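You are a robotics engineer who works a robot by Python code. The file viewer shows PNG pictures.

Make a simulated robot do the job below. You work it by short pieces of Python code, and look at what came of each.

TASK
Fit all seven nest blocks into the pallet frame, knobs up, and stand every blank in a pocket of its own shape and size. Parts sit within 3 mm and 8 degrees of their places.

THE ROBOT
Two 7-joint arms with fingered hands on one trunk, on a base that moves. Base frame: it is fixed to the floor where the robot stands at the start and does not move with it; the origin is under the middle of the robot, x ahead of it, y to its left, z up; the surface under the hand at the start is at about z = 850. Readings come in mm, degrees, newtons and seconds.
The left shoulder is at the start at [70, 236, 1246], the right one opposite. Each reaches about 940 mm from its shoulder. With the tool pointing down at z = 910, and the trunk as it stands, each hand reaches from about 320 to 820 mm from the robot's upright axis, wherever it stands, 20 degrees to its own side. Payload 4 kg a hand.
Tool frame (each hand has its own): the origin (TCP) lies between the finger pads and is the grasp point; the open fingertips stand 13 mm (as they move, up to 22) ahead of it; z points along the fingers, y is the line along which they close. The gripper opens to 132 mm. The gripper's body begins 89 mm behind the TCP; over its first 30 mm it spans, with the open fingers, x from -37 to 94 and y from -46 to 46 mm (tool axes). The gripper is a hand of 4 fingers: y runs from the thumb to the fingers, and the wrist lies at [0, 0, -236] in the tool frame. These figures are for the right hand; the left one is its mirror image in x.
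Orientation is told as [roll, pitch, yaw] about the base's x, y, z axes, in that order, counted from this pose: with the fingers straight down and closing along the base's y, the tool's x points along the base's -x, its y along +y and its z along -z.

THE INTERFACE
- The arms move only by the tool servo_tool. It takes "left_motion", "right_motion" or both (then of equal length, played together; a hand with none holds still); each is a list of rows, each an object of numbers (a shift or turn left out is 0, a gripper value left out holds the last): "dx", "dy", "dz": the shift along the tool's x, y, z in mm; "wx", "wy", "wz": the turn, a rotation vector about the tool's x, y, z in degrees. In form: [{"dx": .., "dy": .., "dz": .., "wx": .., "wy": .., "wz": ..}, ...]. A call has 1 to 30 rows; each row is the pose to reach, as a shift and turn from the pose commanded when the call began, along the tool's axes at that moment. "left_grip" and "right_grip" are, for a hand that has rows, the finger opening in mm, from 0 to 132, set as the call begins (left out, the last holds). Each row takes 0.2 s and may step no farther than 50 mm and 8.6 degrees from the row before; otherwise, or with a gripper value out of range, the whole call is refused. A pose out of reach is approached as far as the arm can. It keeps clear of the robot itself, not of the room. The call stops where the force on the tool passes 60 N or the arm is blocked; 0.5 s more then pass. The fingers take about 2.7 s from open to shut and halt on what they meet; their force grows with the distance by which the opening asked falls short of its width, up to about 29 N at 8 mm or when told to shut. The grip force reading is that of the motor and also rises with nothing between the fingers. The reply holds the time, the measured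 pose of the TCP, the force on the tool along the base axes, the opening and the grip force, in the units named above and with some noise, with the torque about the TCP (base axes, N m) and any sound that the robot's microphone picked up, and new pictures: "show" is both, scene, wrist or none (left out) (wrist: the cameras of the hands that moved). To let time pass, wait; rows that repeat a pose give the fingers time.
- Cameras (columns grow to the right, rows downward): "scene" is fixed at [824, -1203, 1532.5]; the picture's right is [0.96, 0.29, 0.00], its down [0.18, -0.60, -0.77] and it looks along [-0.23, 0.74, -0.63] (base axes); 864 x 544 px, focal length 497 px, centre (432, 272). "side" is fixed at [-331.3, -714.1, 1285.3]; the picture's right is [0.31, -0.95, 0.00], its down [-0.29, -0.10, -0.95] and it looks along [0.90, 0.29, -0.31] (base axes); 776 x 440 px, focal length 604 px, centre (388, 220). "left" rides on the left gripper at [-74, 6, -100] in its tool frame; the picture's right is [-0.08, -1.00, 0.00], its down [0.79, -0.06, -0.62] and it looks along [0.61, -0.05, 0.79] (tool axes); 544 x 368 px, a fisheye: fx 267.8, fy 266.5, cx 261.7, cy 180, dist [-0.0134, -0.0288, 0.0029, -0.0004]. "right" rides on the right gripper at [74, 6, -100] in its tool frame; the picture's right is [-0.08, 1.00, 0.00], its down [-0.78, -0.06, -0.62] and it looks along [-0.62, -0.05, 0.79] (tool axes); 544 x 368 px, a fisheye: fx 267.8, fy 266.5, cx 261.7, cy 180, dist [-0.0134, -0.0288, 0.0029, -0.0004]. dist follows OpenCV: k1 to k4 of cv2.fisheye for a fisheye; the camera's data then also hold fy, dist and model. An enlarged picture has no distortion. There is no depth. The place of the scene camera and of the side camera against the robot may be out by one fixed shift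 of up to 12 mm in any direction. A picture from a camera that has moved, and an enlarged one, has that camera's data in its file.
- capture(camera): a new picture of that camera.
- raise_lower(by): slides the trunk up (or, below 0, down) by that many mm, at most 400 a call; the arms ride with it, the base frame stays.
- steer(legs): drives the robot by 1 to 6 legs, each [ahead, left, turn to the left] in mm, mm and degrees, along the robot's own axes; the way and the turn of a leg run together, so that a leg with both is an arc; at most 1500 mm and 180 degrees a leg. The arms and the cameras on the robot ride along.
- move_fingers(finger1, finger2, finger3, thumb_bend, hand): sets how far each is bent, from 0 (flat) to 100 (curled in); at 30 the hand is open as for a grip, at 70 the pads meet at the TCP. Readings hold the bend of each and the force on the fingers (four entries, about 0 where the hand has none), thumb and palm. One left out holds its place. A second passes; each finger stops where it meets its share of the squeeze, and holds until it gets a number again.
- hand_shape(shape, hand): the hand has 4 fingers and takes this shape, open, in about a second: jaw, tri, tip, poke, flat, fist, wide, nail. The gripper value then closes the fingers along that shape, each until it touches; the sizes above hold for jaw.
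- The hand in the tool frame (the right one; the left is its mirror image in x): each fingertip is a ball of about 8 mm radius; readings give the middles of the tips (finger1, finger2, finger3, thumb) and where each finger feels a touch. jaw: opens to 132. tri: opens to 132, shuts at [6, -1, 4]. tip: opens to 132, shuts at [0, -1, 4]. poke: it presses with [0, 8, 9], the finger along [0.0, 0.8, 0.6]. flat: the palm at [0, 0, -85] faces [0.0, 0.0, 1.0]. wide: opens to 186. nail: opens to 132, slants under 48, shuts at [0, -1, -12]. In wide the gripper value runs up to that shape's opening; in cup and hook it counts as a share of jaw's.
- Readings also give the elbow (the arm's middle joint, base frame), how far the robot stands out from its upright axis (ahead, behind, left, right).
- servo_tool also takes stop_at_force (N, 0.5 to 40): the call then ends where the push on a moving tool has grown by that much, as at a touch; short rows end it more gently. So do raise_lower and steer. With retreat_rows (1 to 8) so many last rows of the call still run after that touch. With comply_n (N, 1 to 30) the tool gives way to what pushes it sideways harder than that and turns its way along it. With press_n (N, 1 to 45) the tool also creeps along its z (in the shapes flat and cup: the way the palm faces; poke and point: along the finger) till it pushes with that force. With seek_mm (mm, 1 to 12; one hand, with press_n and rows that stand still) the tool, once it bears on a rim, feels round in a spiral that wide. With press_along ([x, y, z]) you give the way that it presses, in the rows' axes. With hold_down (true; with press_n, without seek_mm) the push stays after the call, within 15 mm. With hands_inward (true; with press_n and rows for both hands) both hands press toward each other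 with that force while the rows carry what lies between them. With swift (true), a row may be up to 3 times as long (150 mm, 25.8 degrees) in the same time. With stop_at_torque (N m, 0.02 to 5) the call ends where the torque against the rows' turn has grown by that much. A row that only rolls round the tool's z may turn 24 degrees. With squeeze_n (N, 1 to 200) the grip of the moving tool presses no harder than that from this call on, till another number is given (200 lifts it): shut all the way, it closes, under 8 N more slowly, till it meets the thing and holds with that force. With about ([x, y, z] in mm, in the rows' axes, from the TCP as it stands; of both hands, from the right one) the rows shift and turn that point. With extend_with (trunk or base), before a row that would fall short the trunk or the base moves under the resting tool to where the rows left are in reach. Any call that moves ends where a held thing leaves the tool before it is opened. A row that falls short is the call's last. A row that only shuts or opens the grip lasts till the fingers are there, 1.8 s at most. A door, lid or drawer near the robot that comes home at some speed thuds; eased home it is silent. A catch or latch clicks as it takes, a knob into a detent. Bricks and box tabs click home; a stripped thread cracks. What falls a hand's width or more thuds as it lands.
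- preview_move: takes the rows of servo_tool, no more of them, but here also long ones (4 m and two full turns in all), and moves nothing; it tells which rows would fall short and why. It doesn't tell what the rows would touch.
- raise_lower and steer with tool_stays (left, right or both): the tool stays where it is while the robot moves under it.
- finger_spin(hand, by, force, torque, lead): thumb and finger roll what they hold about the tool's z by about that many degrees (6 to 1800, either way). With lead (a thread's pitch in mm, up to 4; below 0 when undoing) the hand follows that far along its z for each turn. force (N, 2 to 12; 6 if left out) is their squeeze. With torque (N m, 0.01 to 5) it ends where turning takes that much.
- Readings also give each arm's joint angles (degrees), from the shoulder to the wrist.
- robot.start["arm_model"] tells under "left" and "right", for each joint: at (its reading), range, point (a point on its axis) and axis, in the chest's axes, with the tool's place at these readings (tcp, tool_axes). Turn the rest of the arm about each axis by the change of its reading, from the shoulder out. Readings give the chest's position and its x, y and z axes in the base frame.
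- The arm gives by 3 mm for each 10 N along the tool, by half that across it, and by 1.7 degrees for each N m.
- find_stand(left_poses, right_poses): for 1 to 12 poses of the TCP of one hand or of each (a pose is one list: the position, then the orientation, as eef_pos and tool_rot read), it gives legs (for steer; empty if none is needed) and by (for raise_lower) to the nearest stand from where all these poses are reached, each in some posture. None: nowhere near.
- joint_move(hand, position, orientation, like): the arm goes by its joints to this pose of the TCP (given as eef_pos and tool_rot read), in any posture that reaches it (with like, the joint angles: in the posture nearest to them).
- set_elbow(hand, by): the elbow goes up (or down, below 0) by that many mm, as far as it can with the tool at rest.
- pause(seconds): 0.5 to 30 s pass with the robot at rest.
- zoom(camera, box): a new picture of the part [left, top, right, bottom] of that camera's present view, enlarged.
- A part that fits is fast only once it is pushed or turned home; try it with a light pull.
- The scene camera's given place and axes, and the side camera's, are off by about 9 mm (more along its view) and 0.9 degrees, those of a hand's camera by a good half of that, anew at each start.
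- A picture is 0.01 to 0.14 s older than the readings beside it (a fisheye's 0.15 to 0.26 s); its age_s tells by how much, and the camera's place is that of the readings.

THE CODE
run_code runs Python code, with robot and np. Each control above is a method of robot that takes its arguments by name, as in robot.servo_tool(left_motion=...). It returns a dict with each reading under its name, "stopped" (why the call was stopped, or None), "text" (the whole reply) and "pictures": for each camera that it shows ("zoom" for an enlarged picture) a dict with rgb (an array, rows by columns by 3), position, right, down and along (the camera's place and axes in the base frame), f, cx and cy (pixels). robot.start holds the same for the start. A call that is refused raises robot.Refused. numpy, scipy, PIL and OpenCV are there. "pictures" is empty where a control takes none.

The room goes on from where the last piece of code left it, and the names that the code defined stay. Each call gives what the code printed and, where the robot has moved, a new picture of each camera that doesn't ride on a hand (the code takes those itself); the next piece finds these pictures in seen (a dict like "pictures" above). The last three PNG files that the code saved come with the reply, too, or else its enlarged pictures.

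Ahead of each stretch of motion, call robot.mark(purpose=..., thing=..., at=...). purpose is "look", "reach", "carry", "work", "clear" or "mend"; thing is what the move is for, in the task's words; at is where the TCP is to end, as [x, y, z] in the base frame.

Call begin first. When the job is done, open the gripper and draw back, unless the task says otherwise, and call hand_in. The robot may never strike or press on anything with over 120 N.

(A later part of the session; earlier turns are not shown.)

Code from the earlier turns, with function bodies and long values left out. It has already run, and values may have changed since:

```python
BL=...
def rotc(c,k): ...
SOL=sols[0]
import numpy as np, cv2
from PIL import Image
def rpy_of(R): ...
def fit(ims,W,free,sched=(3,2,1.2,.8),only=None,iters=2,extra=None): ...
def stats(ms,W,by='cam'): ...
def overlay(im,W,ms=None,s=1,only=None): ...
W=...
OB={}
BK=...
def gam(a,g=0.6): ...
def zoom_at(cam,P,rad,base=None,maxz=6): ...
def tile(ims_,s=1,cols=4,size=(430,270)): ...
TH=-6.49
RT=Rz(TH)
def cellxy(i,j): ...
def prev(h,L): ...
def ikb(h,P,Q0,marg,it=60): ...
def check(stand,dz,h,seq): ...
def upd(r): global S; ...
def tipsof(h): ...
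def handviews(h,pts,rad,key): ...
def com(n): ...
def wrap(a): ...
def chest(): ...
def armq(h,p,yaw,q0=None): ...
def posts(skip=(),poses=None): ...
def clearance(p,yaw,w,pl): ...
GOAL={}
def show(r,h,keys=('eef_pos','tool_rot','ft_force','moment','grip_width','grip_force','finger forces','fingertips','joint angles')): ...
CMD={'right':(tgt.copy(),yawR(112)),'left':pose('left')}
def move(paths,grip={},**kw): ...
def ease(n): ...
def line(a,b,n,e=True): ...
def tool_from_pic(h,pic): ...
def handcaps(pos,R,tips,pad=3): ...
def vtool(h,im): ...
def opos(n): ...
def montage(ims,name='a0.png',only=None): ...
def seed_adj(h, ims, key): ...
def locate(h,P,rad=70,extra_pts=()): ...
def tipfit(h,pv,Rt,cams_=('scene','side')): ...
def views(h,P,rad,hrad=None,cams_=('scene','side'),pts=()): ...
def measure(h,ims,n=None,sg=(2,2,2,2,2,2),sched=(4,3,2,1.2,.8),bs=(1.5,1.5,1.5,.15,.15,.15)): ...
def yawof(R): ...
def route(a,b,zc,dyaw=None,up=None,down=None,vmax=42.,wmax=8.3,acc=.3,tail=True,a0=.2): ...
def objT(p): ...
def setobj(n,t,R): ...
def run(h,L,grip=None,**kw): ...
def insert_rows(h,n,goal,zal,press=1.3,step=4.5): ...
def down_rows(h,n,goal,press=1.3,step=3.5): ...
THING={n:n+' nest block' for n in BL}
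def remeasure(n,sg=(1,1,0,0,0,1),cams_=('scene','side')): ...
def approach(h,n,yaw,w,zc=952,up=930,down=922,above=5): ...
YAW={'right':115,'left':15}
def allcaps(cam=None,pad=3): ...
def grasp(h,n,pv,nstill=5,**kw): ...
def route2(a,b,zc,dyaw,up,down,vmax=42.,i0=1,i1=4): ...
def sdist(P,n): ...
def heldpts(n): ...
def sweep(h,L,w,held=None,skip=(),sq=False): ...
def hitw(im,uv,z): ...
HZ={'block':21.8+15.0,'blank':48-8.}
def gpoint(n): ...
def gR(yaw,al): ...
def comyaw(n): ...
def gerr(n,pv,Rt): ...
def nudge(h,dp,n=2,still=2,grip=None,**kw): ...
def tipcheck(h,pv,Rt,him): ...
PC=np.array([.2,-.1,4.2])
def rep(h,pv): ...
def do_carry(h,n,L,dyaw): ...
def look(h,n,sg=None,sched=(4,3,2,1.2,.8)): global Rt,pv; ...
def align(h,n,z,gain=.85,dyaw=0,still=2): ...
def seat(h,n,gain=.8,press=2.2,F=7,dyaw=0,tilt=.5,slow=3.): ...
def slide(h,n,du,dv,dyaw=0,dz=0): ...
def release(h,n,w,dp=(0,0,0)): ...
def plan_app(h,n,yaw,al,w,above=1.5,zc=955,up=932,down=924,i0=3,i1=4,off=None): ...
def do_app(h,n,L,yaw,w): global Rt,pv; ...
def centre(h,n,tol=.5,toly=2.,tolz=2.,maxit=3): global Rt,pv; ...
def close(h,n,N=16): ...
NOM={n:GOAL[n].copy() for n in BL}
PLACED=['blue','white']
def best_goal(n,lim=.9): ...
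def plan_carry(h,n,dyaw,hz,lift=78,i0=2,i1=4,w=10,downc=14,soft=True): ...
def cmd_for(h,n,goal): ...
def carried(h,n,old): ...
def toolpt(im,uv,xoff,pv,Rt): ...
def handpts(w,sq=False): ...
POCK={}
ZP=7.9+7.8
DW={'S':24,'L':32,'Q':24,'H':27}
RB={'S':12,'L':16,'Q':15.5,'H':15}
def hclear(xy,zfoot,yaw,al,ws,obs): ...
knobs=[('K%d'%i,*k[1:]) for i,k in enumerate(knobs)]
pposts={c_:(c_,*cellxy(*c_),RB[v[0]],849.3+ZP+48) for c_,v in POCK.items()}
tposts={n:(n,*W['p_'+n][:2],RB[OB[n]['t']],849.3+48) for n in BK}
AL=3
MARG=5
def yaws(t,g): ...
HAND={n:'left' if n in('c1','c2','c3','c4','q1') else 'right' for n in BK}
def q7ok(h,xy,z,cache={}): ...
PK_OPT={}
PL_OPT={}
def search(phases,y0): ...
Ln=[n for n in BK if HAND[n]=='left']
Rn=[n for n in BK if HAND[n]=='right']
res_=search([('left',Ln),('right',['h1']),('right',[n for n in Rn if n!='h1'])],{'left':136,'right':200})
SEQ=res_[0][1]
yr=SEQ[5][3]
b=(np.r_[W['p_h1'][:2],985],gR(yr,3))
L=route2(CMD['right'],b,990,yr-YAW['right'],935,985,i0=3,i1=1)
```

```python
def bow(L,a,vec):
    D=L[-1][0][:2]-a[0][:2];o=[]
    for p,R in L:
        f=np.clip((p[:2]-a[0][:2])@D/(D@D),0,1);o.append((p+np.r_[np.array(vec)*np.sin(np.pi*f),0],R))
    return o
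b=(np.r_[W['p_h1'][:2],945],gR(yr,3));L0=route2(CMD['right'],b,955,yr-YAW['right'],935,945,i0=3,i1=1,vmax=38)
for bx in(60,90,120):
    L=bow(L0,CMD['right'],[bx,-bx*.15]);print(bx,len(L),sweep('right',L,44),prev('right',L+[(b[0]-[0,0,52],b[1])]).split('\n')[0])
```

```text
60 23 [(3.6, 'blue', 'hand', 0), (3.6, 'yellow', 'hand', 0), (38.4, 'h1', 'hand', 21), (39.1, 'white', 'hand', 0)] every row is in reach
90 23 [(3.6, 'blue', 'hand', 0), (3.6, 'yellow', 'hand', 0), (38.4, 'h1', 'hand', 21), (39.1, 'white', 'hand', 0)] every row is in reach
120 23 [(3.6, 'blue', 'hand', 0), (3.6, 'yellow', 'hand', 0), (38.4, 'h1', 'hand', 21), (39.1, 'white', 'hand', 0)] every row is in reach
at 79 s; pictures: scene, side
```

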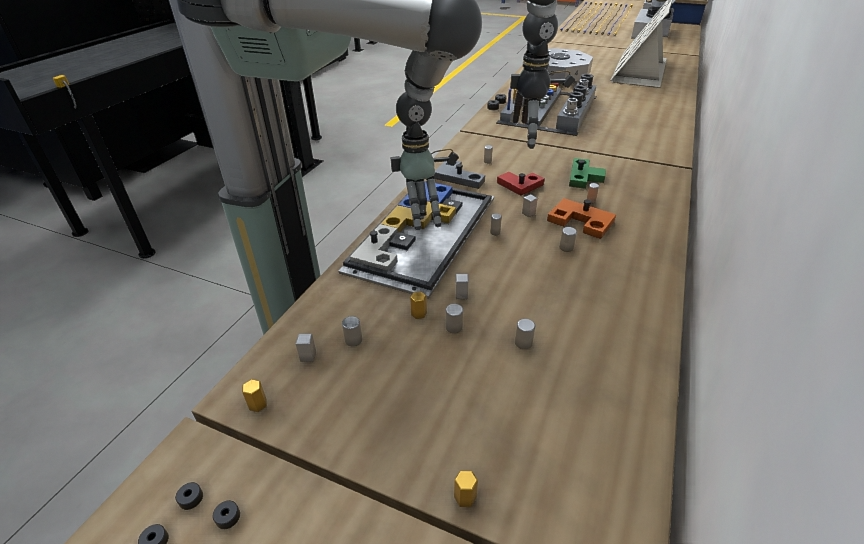

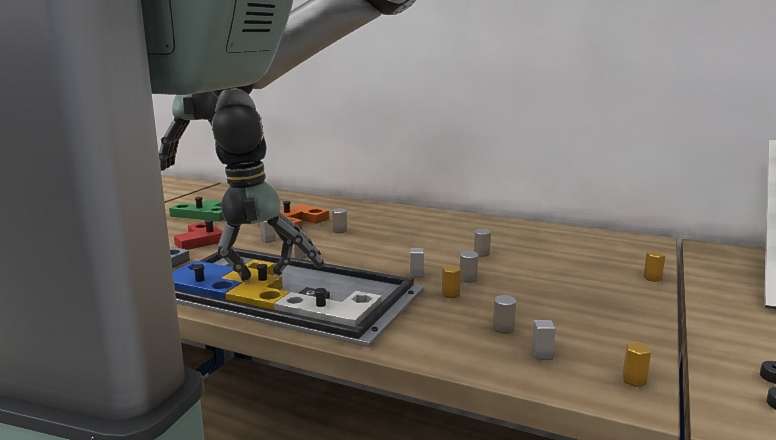

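```python
L=bow(L0,CMD['right'],[80,-12])
robot.mark(purpose='clear',thing='yellow nest block',at=[float(v) for v in L[-1][0]])
r=run('right',L);YAW['right']=yr;show(r,'right',('eef_pos','ft_force','grip_width','joint angles'))
for n in PLACED:l=remeasure(n);print('  frame axes',(RT.T@np.r_[(W['p_'+n]-NOM[n])[:2],0])[:2])
robot.mark(purpose='reach',thing='red nest block',at=[float(v) for v in gpoint('red')])
r=upd(robot.hand_shape(shape='tip',hand='left'));show(r,'left')
ims=handviews('left',[opos('red'),opos('gray'),opos('q1')],80,'b_left');seed_adj('left',ims,'b_left')
ms,sd=fit(ims,W,{'b_left':(W['b_left'].copy(),np.array([1.5,1.5,1.5,.15,.15,.15]))},(5,4,3,2,1.2,.8));pv,Rt=vtool('left',ims[0]);print(pv,rpy_of(Rt),pv-CMD['left'][0],stats(ms,W))
```

```text
t 84.7 stopped: None | eef_pos [408.5, -811.8, 942.7] | ft_force [-0.6, 0.1, -0.1] | grip_width 44.9 | joint angles [87.8, 111.2, -118.1, 117.6, -65.0, -14.2, -118.6]
   ["right joints allow a turn about the tool's z of: [290.0, -50.0]"]
blue now [ 460.16 -142.8     7.91    0.      0.     -6.28] vs goal [-0.06 -0.15  0.    0.    0.    0.21] {'scene': '193/224 med 0.07', 'side': '67/96 med 0.06'}
  frame axes [-0.04 -0.15]
white now [ 433.86 -371.77    7.91    0.      0.    173.53] vs goal [-0.39 -0.58  0.    0.    0.    0.01] {'scene': '209/241 med 0.05', 'side': '149/206 med 0.06'}
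  frame axes [-0.32 -0.62]
yellow now [ 495.03 -239.89    7.91    0.      0.    173.72] vs goal [-0.54 -0.06  0.    0.    0.    0.21] {'scene': '266/279 med 0.05', 'side': '164/210 med 0.06'}
  frame axes [-0.43 -0.67]
t 85.6 stopped: None | eef_pos [705.0, -0.1, 1019.4] | tool_rot [0.2, 0.2, 15.1] | ft_force [-0.1, -0.1, 0.0] | moment [-0.03, 0.02, -0.01] | grip_width 131.8 | grip_force 0.0 | finger forces [0.0, 0.0, 0.0, 0.0, 0.0, 0.1] | fingertips [[-22.8, 101.4, -9.3], [0.4, 73.9, 5.3], [23.7, 100.9, -9.8], [0.3, -76.0, 3.9]] | joint angles [105.6, 44.0, -125.2, 106.2, -63.9, 4.3, -105.2]
[ 705.72    1.09 1018.92] [ 0.09  0.28 15.16] [ 1.34  0.98 -1.08] {'left': '513/690 med 0.08'}
at 86 s; pictures: scene, side, 448_zoom.png, 449_zoom.png, 450_zoom.png
```

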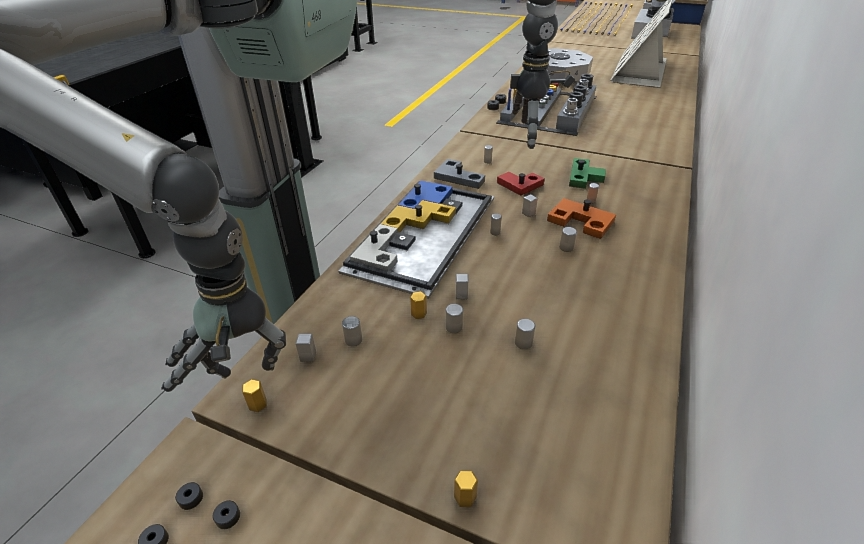

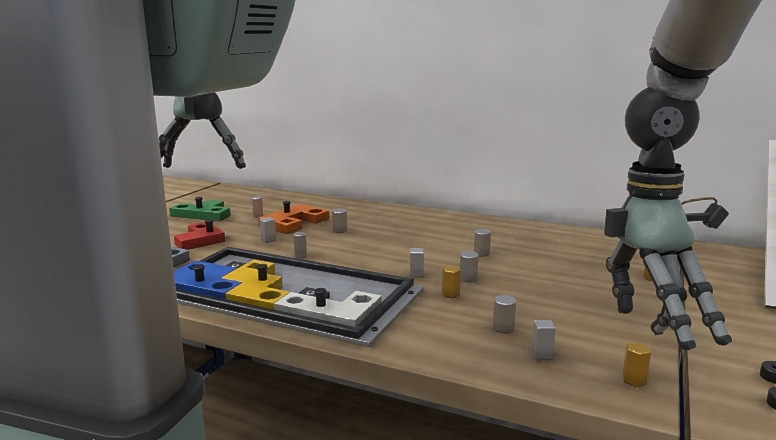

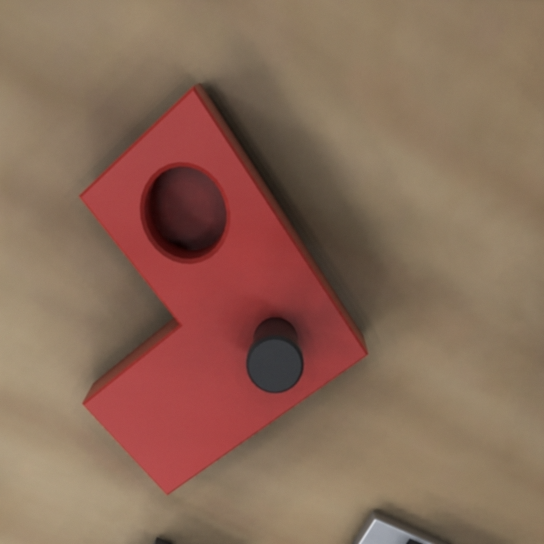

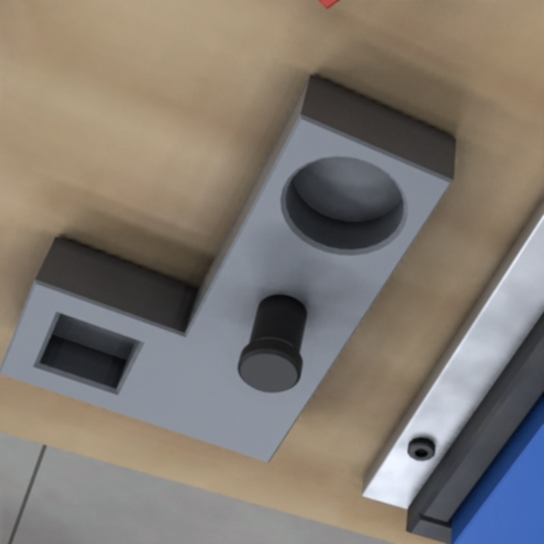

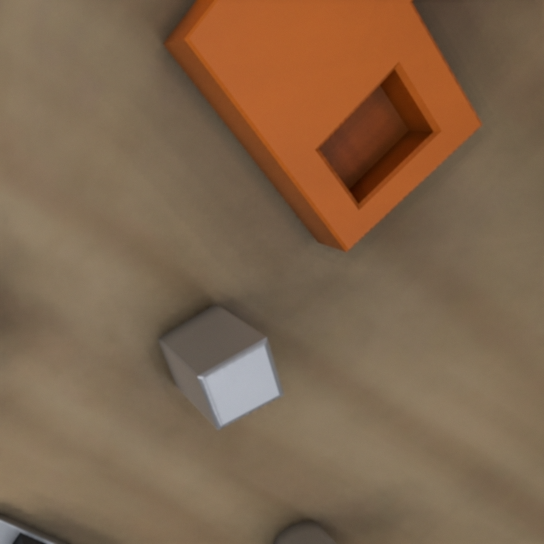

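```python
OFFL=np.array([1.,.8,-1.])
yaw=comyaw('red');Rg=gR(yaw,6);b=(gpoint('red')-Rg@PC+[0,0,2]-OFFL,Rg)
L=line(CMD['left'],(b[0]+[0,0,12],Rg),11)+[(b[0]+[0,0,z],Rg) for z in(6,2,.4,0,0)]
print(yaw,sweep('left',L,32),sweep('left',L[:7],132))
ims=do_app('left','red',L,yaw,32)
def tipcheck(h,pv,Rt,him):
    T=tipsof(h);out=[]
    for k,ax,rk in((1,[0,-.7,.7],0),(3,[0,.5,.86],1)):
        q=np.array([0,T[k][1],T[k][2]]);o=dict(name='tips',kind='tips',tips=[(pv+Rt@q,Rt@np.array(ax),rk)])
        W['g']=np.zeros(6);ii=[dict(cam=c,pic=zoom_at(c,pv+Rt@q,20),objs=[o],base='g') for c in('scene','side')];ii=[i for i in ii if i['pic'] is not None]+[{**him,'objs':[o],'caps':None,'base':'g'}]
        ms,sd=fit(ii,W,{'g':(np.zeros(6),np.array([1.5,1.5,1.5,0,0,0]))},(2,1.5,1))
        print('tip',k,'in tool',q-Rt.T@W['g'][:3],stats(ms,W));out+=[gam(overlay(i,W)) for i in ii]
    Image.fromarray(tile(out,cols=3,size=(600,400))).save('a1.png')
tipcheck('left',pv,Rt,ims[0])
```

```text
15.090291185676477 [(4.4, 'red', 'hand', 14)] [(34.5, 'q1', 'hand', 6), (62.8, 'red', 'hand', 6)]
t 89.3 stopped: None | eef_pos [703.8, 0.8, 892.7] | ft_force [-0.1, -0.3, -0.5] | grip_width 32.9 | joint angles [86.3, 35.3, -122.8, 91.4, -61.1, -5.6, -108.5]
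   ["left joints allow a turn about the tool's z of: [70.0, -290.0]"]
visual TCP [703.59  -0.07 892.24] [ 6.28  0.29 15.16] minus cmd [-0.07  0.9  -1.04] {'left': '301/427 med 0.19'}
in pinch [-1.04 -0.61  1.9 ]
tip 1 in tool [ 0.28 24.18  5.73] {'scene': '9/17 med 0.32', 'side': '11/17 med 0.10', 'left': '17/17 med 0.07'}
tip 3 in tool [ -0.02 -25.48   3.69] {'scene': '9/17 med 0.27', 'side': '13/17 med 0.28', 'left': '15/17 med 0.12'}
at 89 s; pictures: scene, side, a1.png
```

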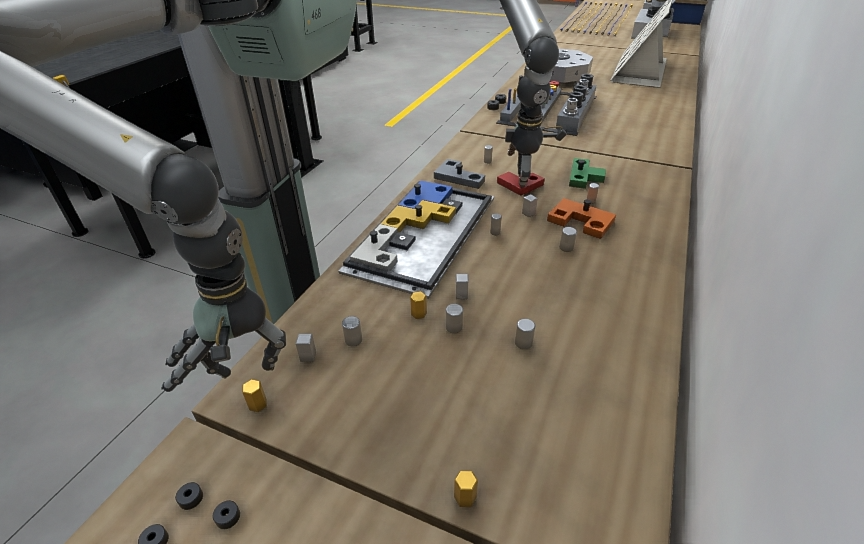

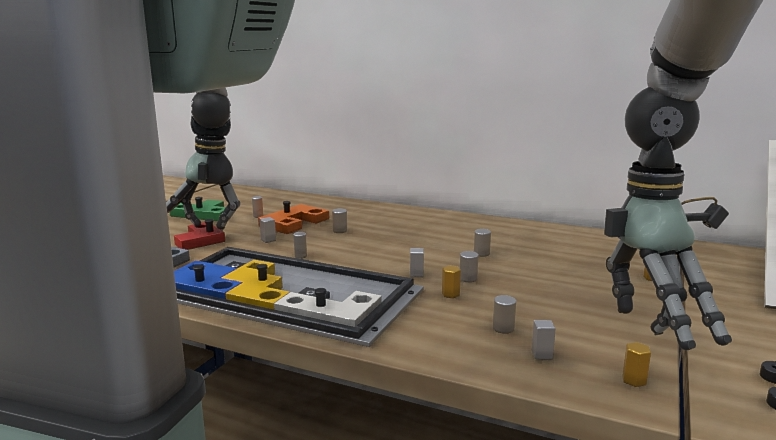

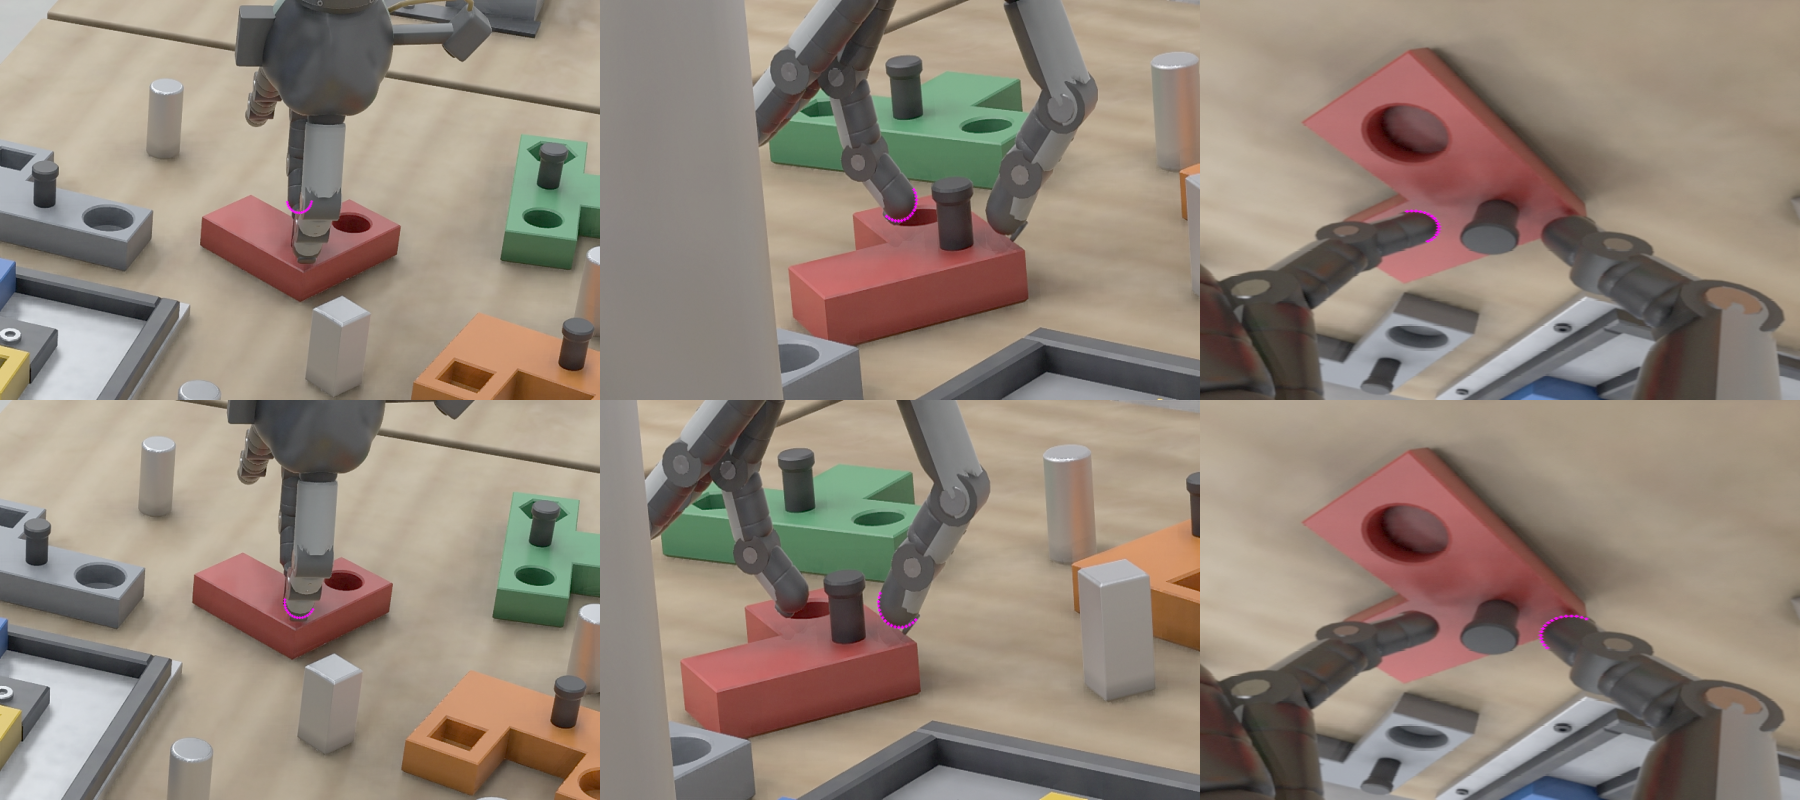

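```python
if centre('left','red',tolz=1.5):
    ims=close('left','red');montage(ims)
    best_goal('red');dy=wrap(GOAL['red'][5]-W['p_red'][5]);L=plan_carry('left','red',dy,28.5,lift=80,downc=20)
```

```text
visual TCP [703.91  -0.22 890.96] [ 6.27  0.27 15.17] minus cmd [-0.56  0.79 -0.76] {'left': '291/414 med 0.20'}
in pinch [-0.76 -0.24  0.66]
visual TCP [704.43   0.78 890.4 ] [ 6.26  0.3  15.17] minus cmd [-0.62  1.75 -0.78] {'left': '312/440 med 0.17'}
in pinch [-0.   -1.01  0.01]
t 92.7 stopped: None | ft_force [-1.0, 0.1, 0.5] | grip_width 10.9 | grip_force 15.5 | finger forces [0.0, 14.7, 0.0, 0.0, 14.3, 0.1] | fingertips [[-23.2, 90.7, -3.2], [0.9, 12.1, 4.8], [22.7, 91.7, -3.4], [0.0, -12.9, 3.4]]
   ['left_touch: [-, [-0.9, 7.9, 4.2], -, [1.2, -7.2, 3.1]]', "left joints allow a turn about the tool's z of: [70.0, -290.0]"]
vTCP [705.17   0.96 890.46] [ 6.19  0.24 15.24] -cmd [ 0.12  1.93 -0.72]
red [704.07   0.83  -0.01   0.05   0.01  55.23] sd [0.11 0.14 0.08 0.13 0.12 0.13] {'left': '118/148 med 0.11', 'scene': '104/126 med 0.09', 'side': '33/47 med 0.09'}
in pinch [ 0.88 -0.25  0.17] reading-cmd [0.25 1.47 0.32]
err (frame axes) [  88.07  124.11   -7.92    0.05    0.01 -118.29]
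red goal offset 0.0 0.0 min gap 0.68
rows 22 turn 118 [(6.7, 'blue', 'held', 20), (6.7, 'yellow', 'held', 20), (16.7, 'frame', 'held', 20), (31.4, 'gray', 'held', 2)] every row is in reach
at 93 s; pictures: scene, side, a0.png
```

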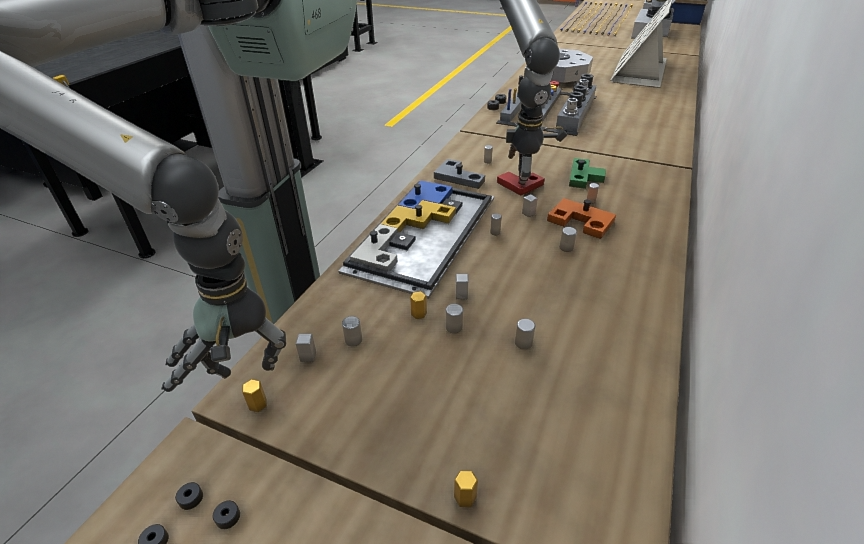

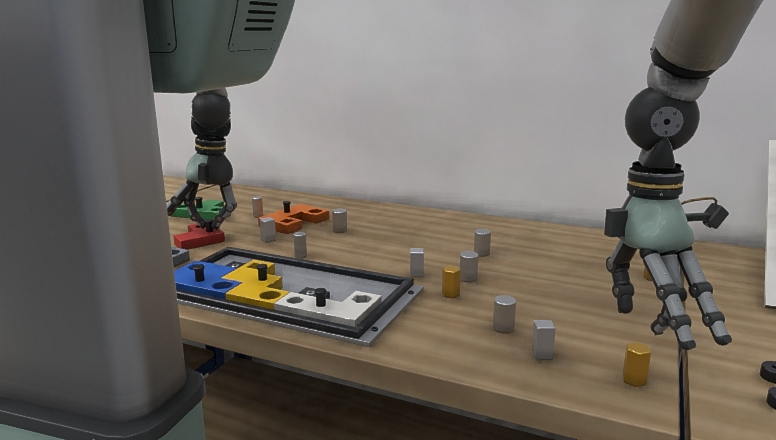

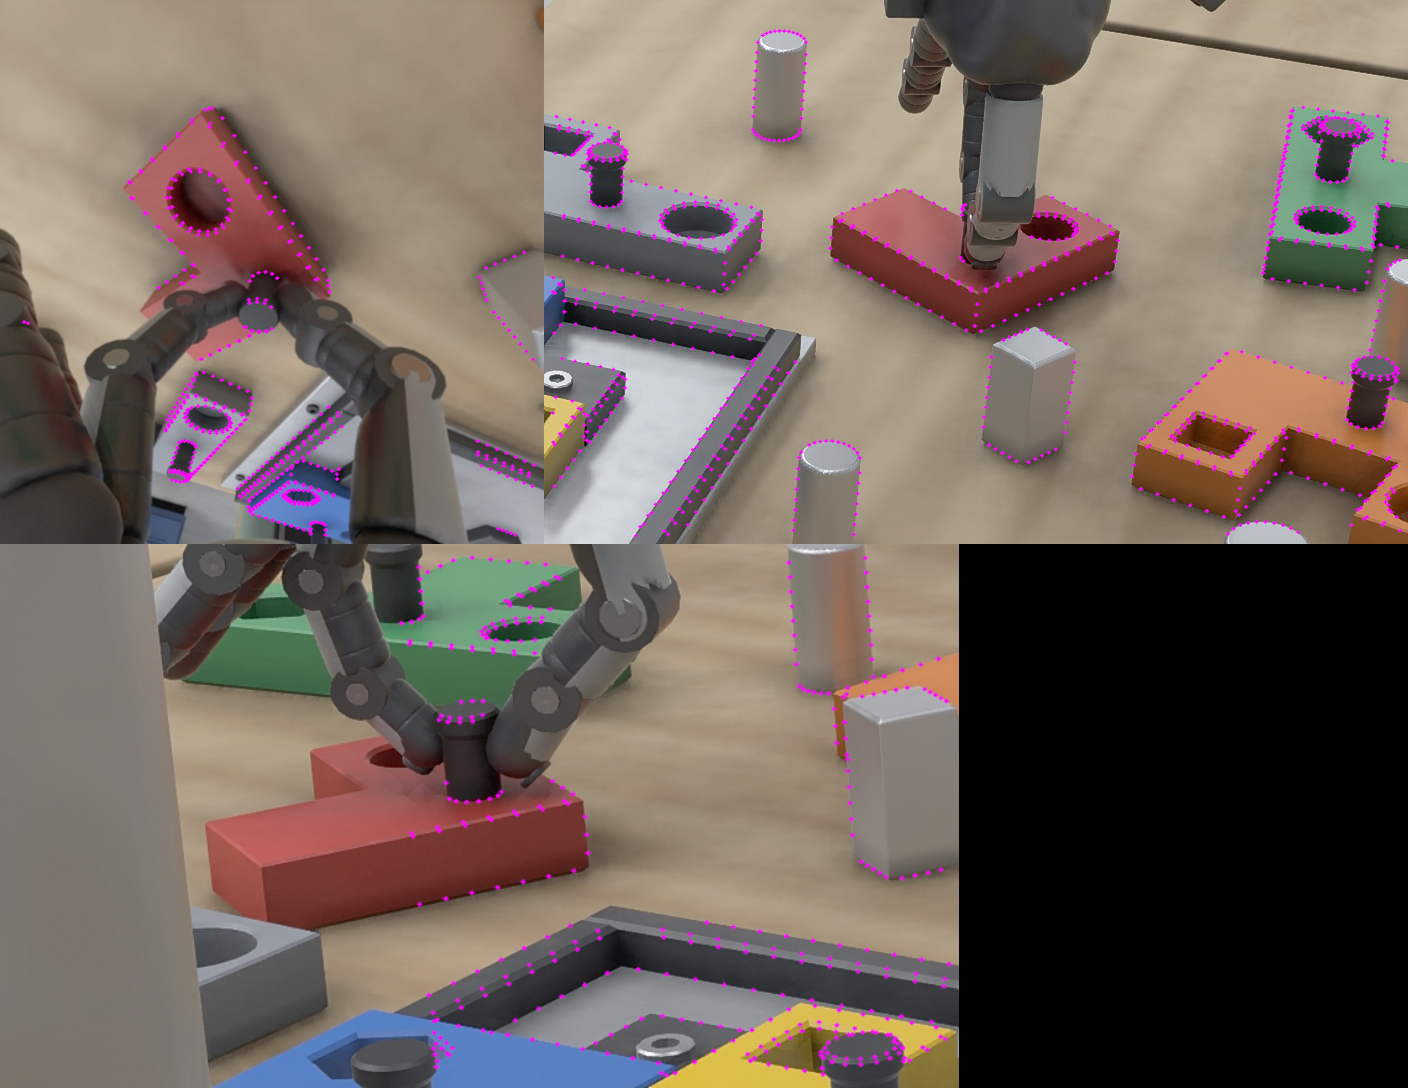

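```python
robot.mark(purpose='carry',thing=THING['red'],at=[float(v) for v in cmd_for('left','red',GOAL['red'])[0]])
old=CMD['left'];r=move({'left':[(old[0]+[0,0,z],old[1]) for z in(1.5,4,7,9,9,9)]},squeeze_n=12);show(r,'left',('ft_force','grip_width','finger forces'))
if not r['stopped']:
    carried('left','red',old);ims=look('left','red')
```

```text
t 94.1 stopped: None | ft_force [0.0, -1.0, -1.4] | grip_width 10.8 | finger forces [0.0, 11.5, 0.0, 0.1, 11.1, 0.0]
   ['left_touch: [-, [0.3, 8.0, 3.2], -, [1.2, -7.3, 4.1]]', "left joints allow a turn about the tool's z of: [70.0, -290.0]"]
vTCP [705.7    0.19 898.72] [ 6.19  0.22 15.22] -cmd [ 0.65  1.16 -1.46]
red [704.99  -0.35   8.29  -1.15  -0.55  54.92] sd [0.11 0.13 0.08 0.12 0.11 0.14] {'left': '115/146 med 0.10', 'scene': '98/120 med 0.09', 'side': '39/47 med 0.07'}
in pinch [0.77 0.1  0.18] reading-cmd [-0.25  1.67 -0.48]
err (frame axes) [  89.11  123.05    0.38   -1.15   -0.55 -118.6 ]
at 94 s; pictures: scene, side, 482_zoom.png, 484_zoom.png, 486_zoom.png
```

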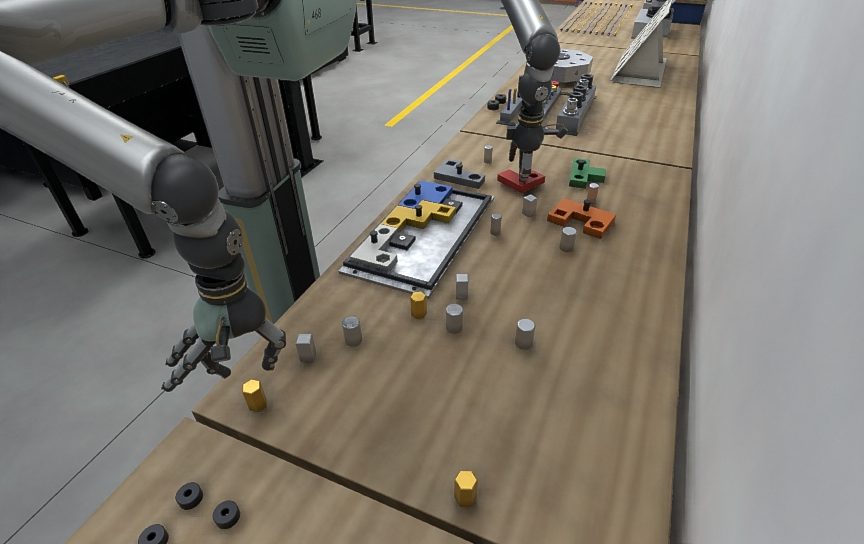

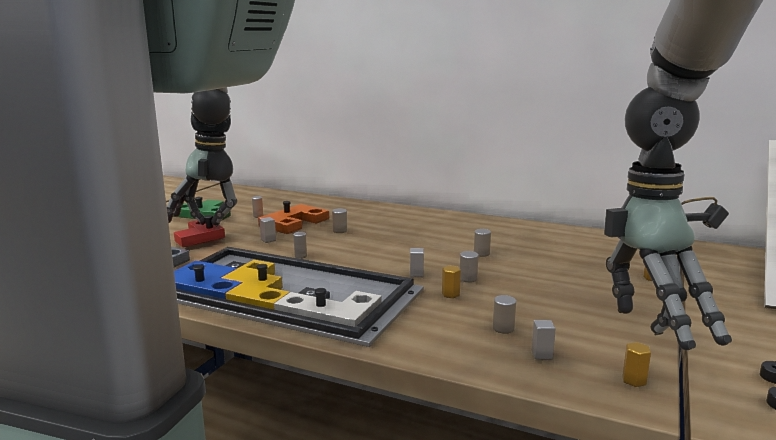

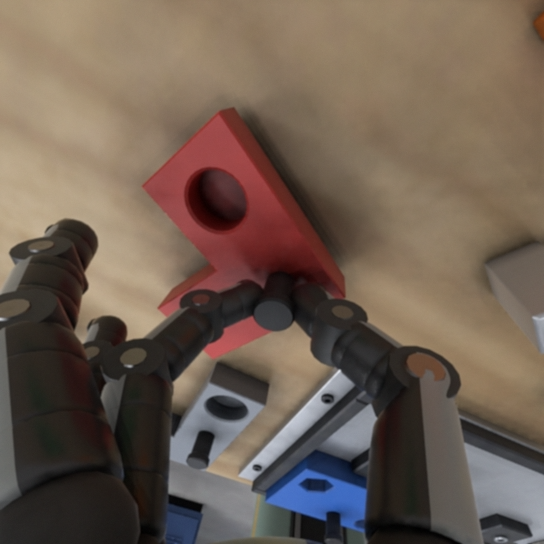

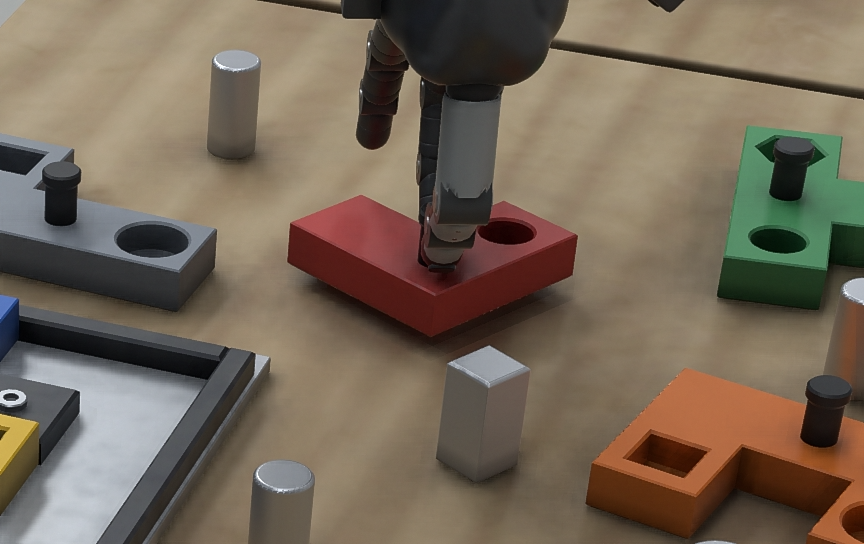

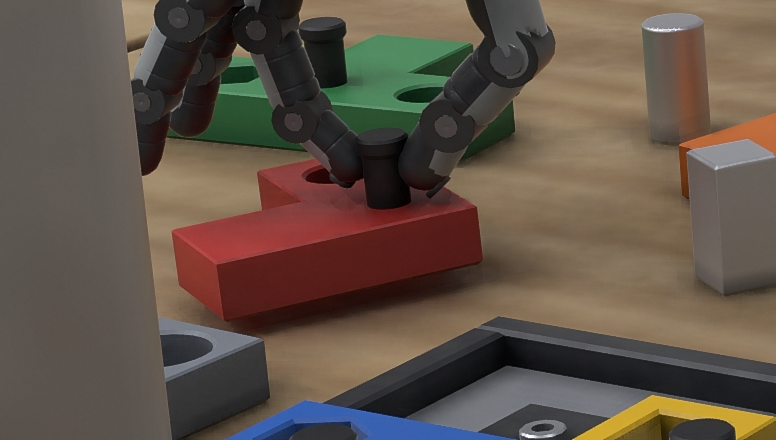

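```python
GOAL['red'][:2]=NOM['red'][:2]+(RT@[.1,.15,0])[:2]
dy=wrap(GOAL['red'][5]-W['p_red'][5]);L=plan_carry('left','red',dy,28,lift=66,downc=20,i0=1,soft=False)
ims=do_carry('left','red',L,dy);montage(ims)
```

```text
rows 21 turn 119 [(6.2, 'blue', 'held', 19), (6.3, 'yellow', 'held', 19), (16.3, 'frame', 'held', 19), (32.7, 'gray', 'held', 1)] every row is in reach
t 98.4 stopped: None | eef_pos [602.1, -113.3, 927.2] | tool_rot [7.5, 0.0, 133.7] | ft_force [0.5, -0.6, -2.2] | grip_width 10.5 | finger forces [0.1, 10.7, 0.0, 0.0, 10.4, 0.0] | fingertips [[-23.4, 77.8, 3.5], [0.4, 12.3, 4.8], [22.6, 77.8, 3.6], [0.0, -12.9, 3.4]] | joint angles [79.5, 39.2, -108.3, 112.0, -66.3, -10.1, 24.1]
   ['left_touch: [-, [0.2, 7.3, 3.3], -, [1.2, -7.1, 4.3]]', "left joints allow a turn about the tool's z of: [200.0, -150.0]"]
vTCP [ 602.5  -112.48  927.  ] [  7.27  -0.04 133.75] -cmd [ 0.79 -0.03 -0.8 ]
red [ 602.6  -113.18   36.41    0.91    0.67  173.2 ] sd [0.09 0.1  0.09 0.09 0.11 0.1 ] {'left': '99/146 med 0.14', 'scene': '99/124 med 0.11', 'side': '91/121 med 0.07'}
in pinch [1.1  0.03 0.32] reading-cmd [ 0.38 -0.85 -0.59]
err (frame axes) [ 0.04 -0.78 28.5   0.91  0.67 -0.32]
at 98 s; pictures: scene, side, a0.png
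```

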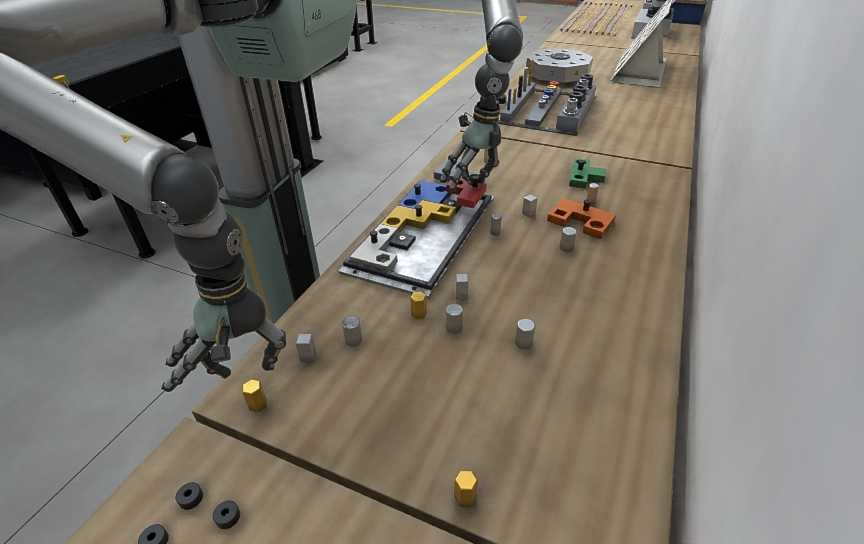

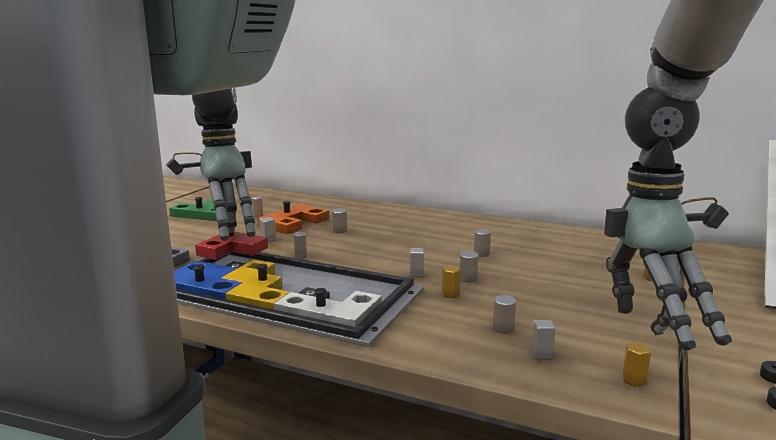

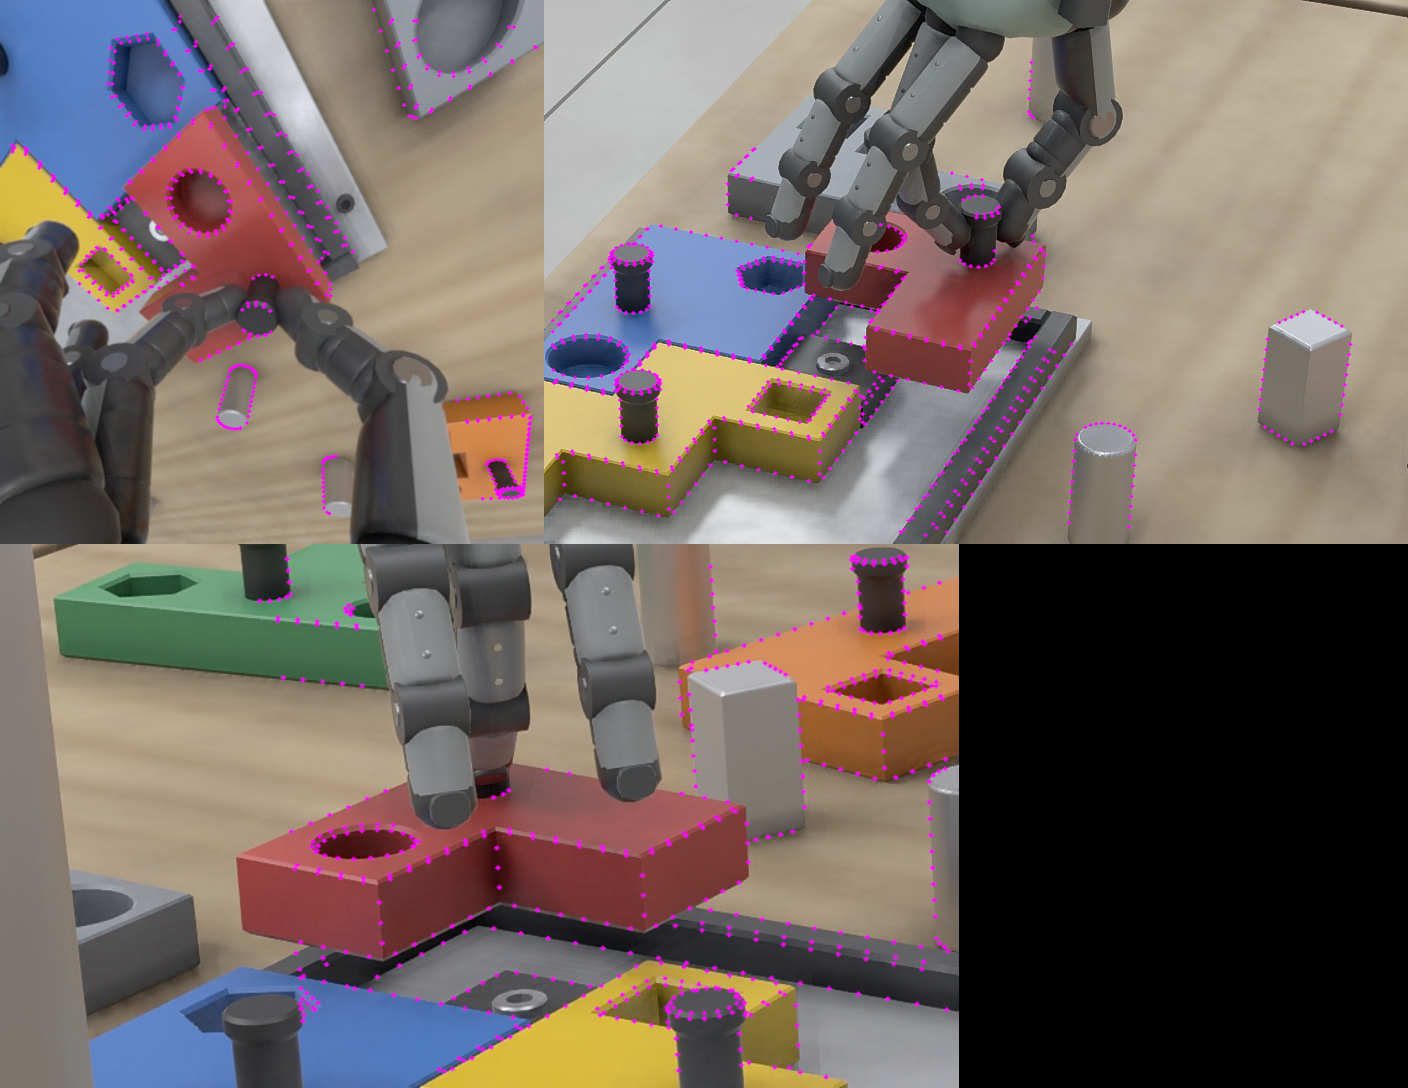

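```python
def seat(h,n,gain=.8,press=2.0,F=7,dyaw=0,tilt=.9,slow=3.,rim=21.8):
    p=W['p_'+n];g=GOAL[n].copy();g[:2]=p[:2]+gain*(g[:2]-p[:2]);g[3:5]=p[3:5]*(1-tilt);g[5]+=dyaw;z0=p[2]-GOAL[n][2]
    z1=z0-max(.3,(z0-rim)*.4);g[2]=GOAL[n][2]+z1
    a=cmd_for(h,n,g);z=z1-max(1.,(z0-rim)*.3);zs=[z1,z]
    while z>3.5:z-=slow*(.6 if z>rim-2.5 else 1.3);zs.append(z)
    zs+=[v for v in(1.2,-.3) if v<zs[-1]-.5]+[-press*.7,-press,-press]
    L=[(a[0]+[0,0,z-z1],a[1]) for z in zs];old=CMD[h]
    robot.mark(purpose='carry',thing=THING[n],at=[float(v) for v in L[-1][0]])
    r=move({h:L},stop_at_force=F);show(r,h,('ft_force','moment','finger forces'));carried(h,n,old);W['p_'+n][2]=max(W['p_'+n][2],GOAL[n][2])
    return look(h,n)
ims=seat('left','red',gain=1.0);montage(ims)
```

```text
t 101.4 stopped: None | ft_force [-0.1, -2.1, 1.7] | moment [0.02, -0.01, 0.0] | finger forces [0.0, 12.2, 0.0, 0.0, 10.0, 0.0]
   ['left_touch: [-, [0.2, 7.6, 3.7], -, [1.1, -6.8, 3.5]]', "left joints allow a turn about the tool's z of: [200.0, -160.0]"]
vTCP [ 601.82 -110.26  898.08] [  7.22   1.06 134.2 ] -cmd [0.49 0.82 0.81]
red [ 601.88 -111.72    7.96    0.03    0.06  173.61] sd [0.09 0.11 0.08 0.1  0.11 0.12] {'left': '91/128 med 0.17', 'scene': '89/106 med 0.08', 'side': '80/92 med 0.06'}
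in pinch [ 0.85  0.53 -0.07] reading-cmd [0.98 1.19 1.63]
err (frame axes) [-0.84  0.59  0.05  0.03  0.06  0.1 ]
at 101 s; pictures: scene, side, a0.png
```

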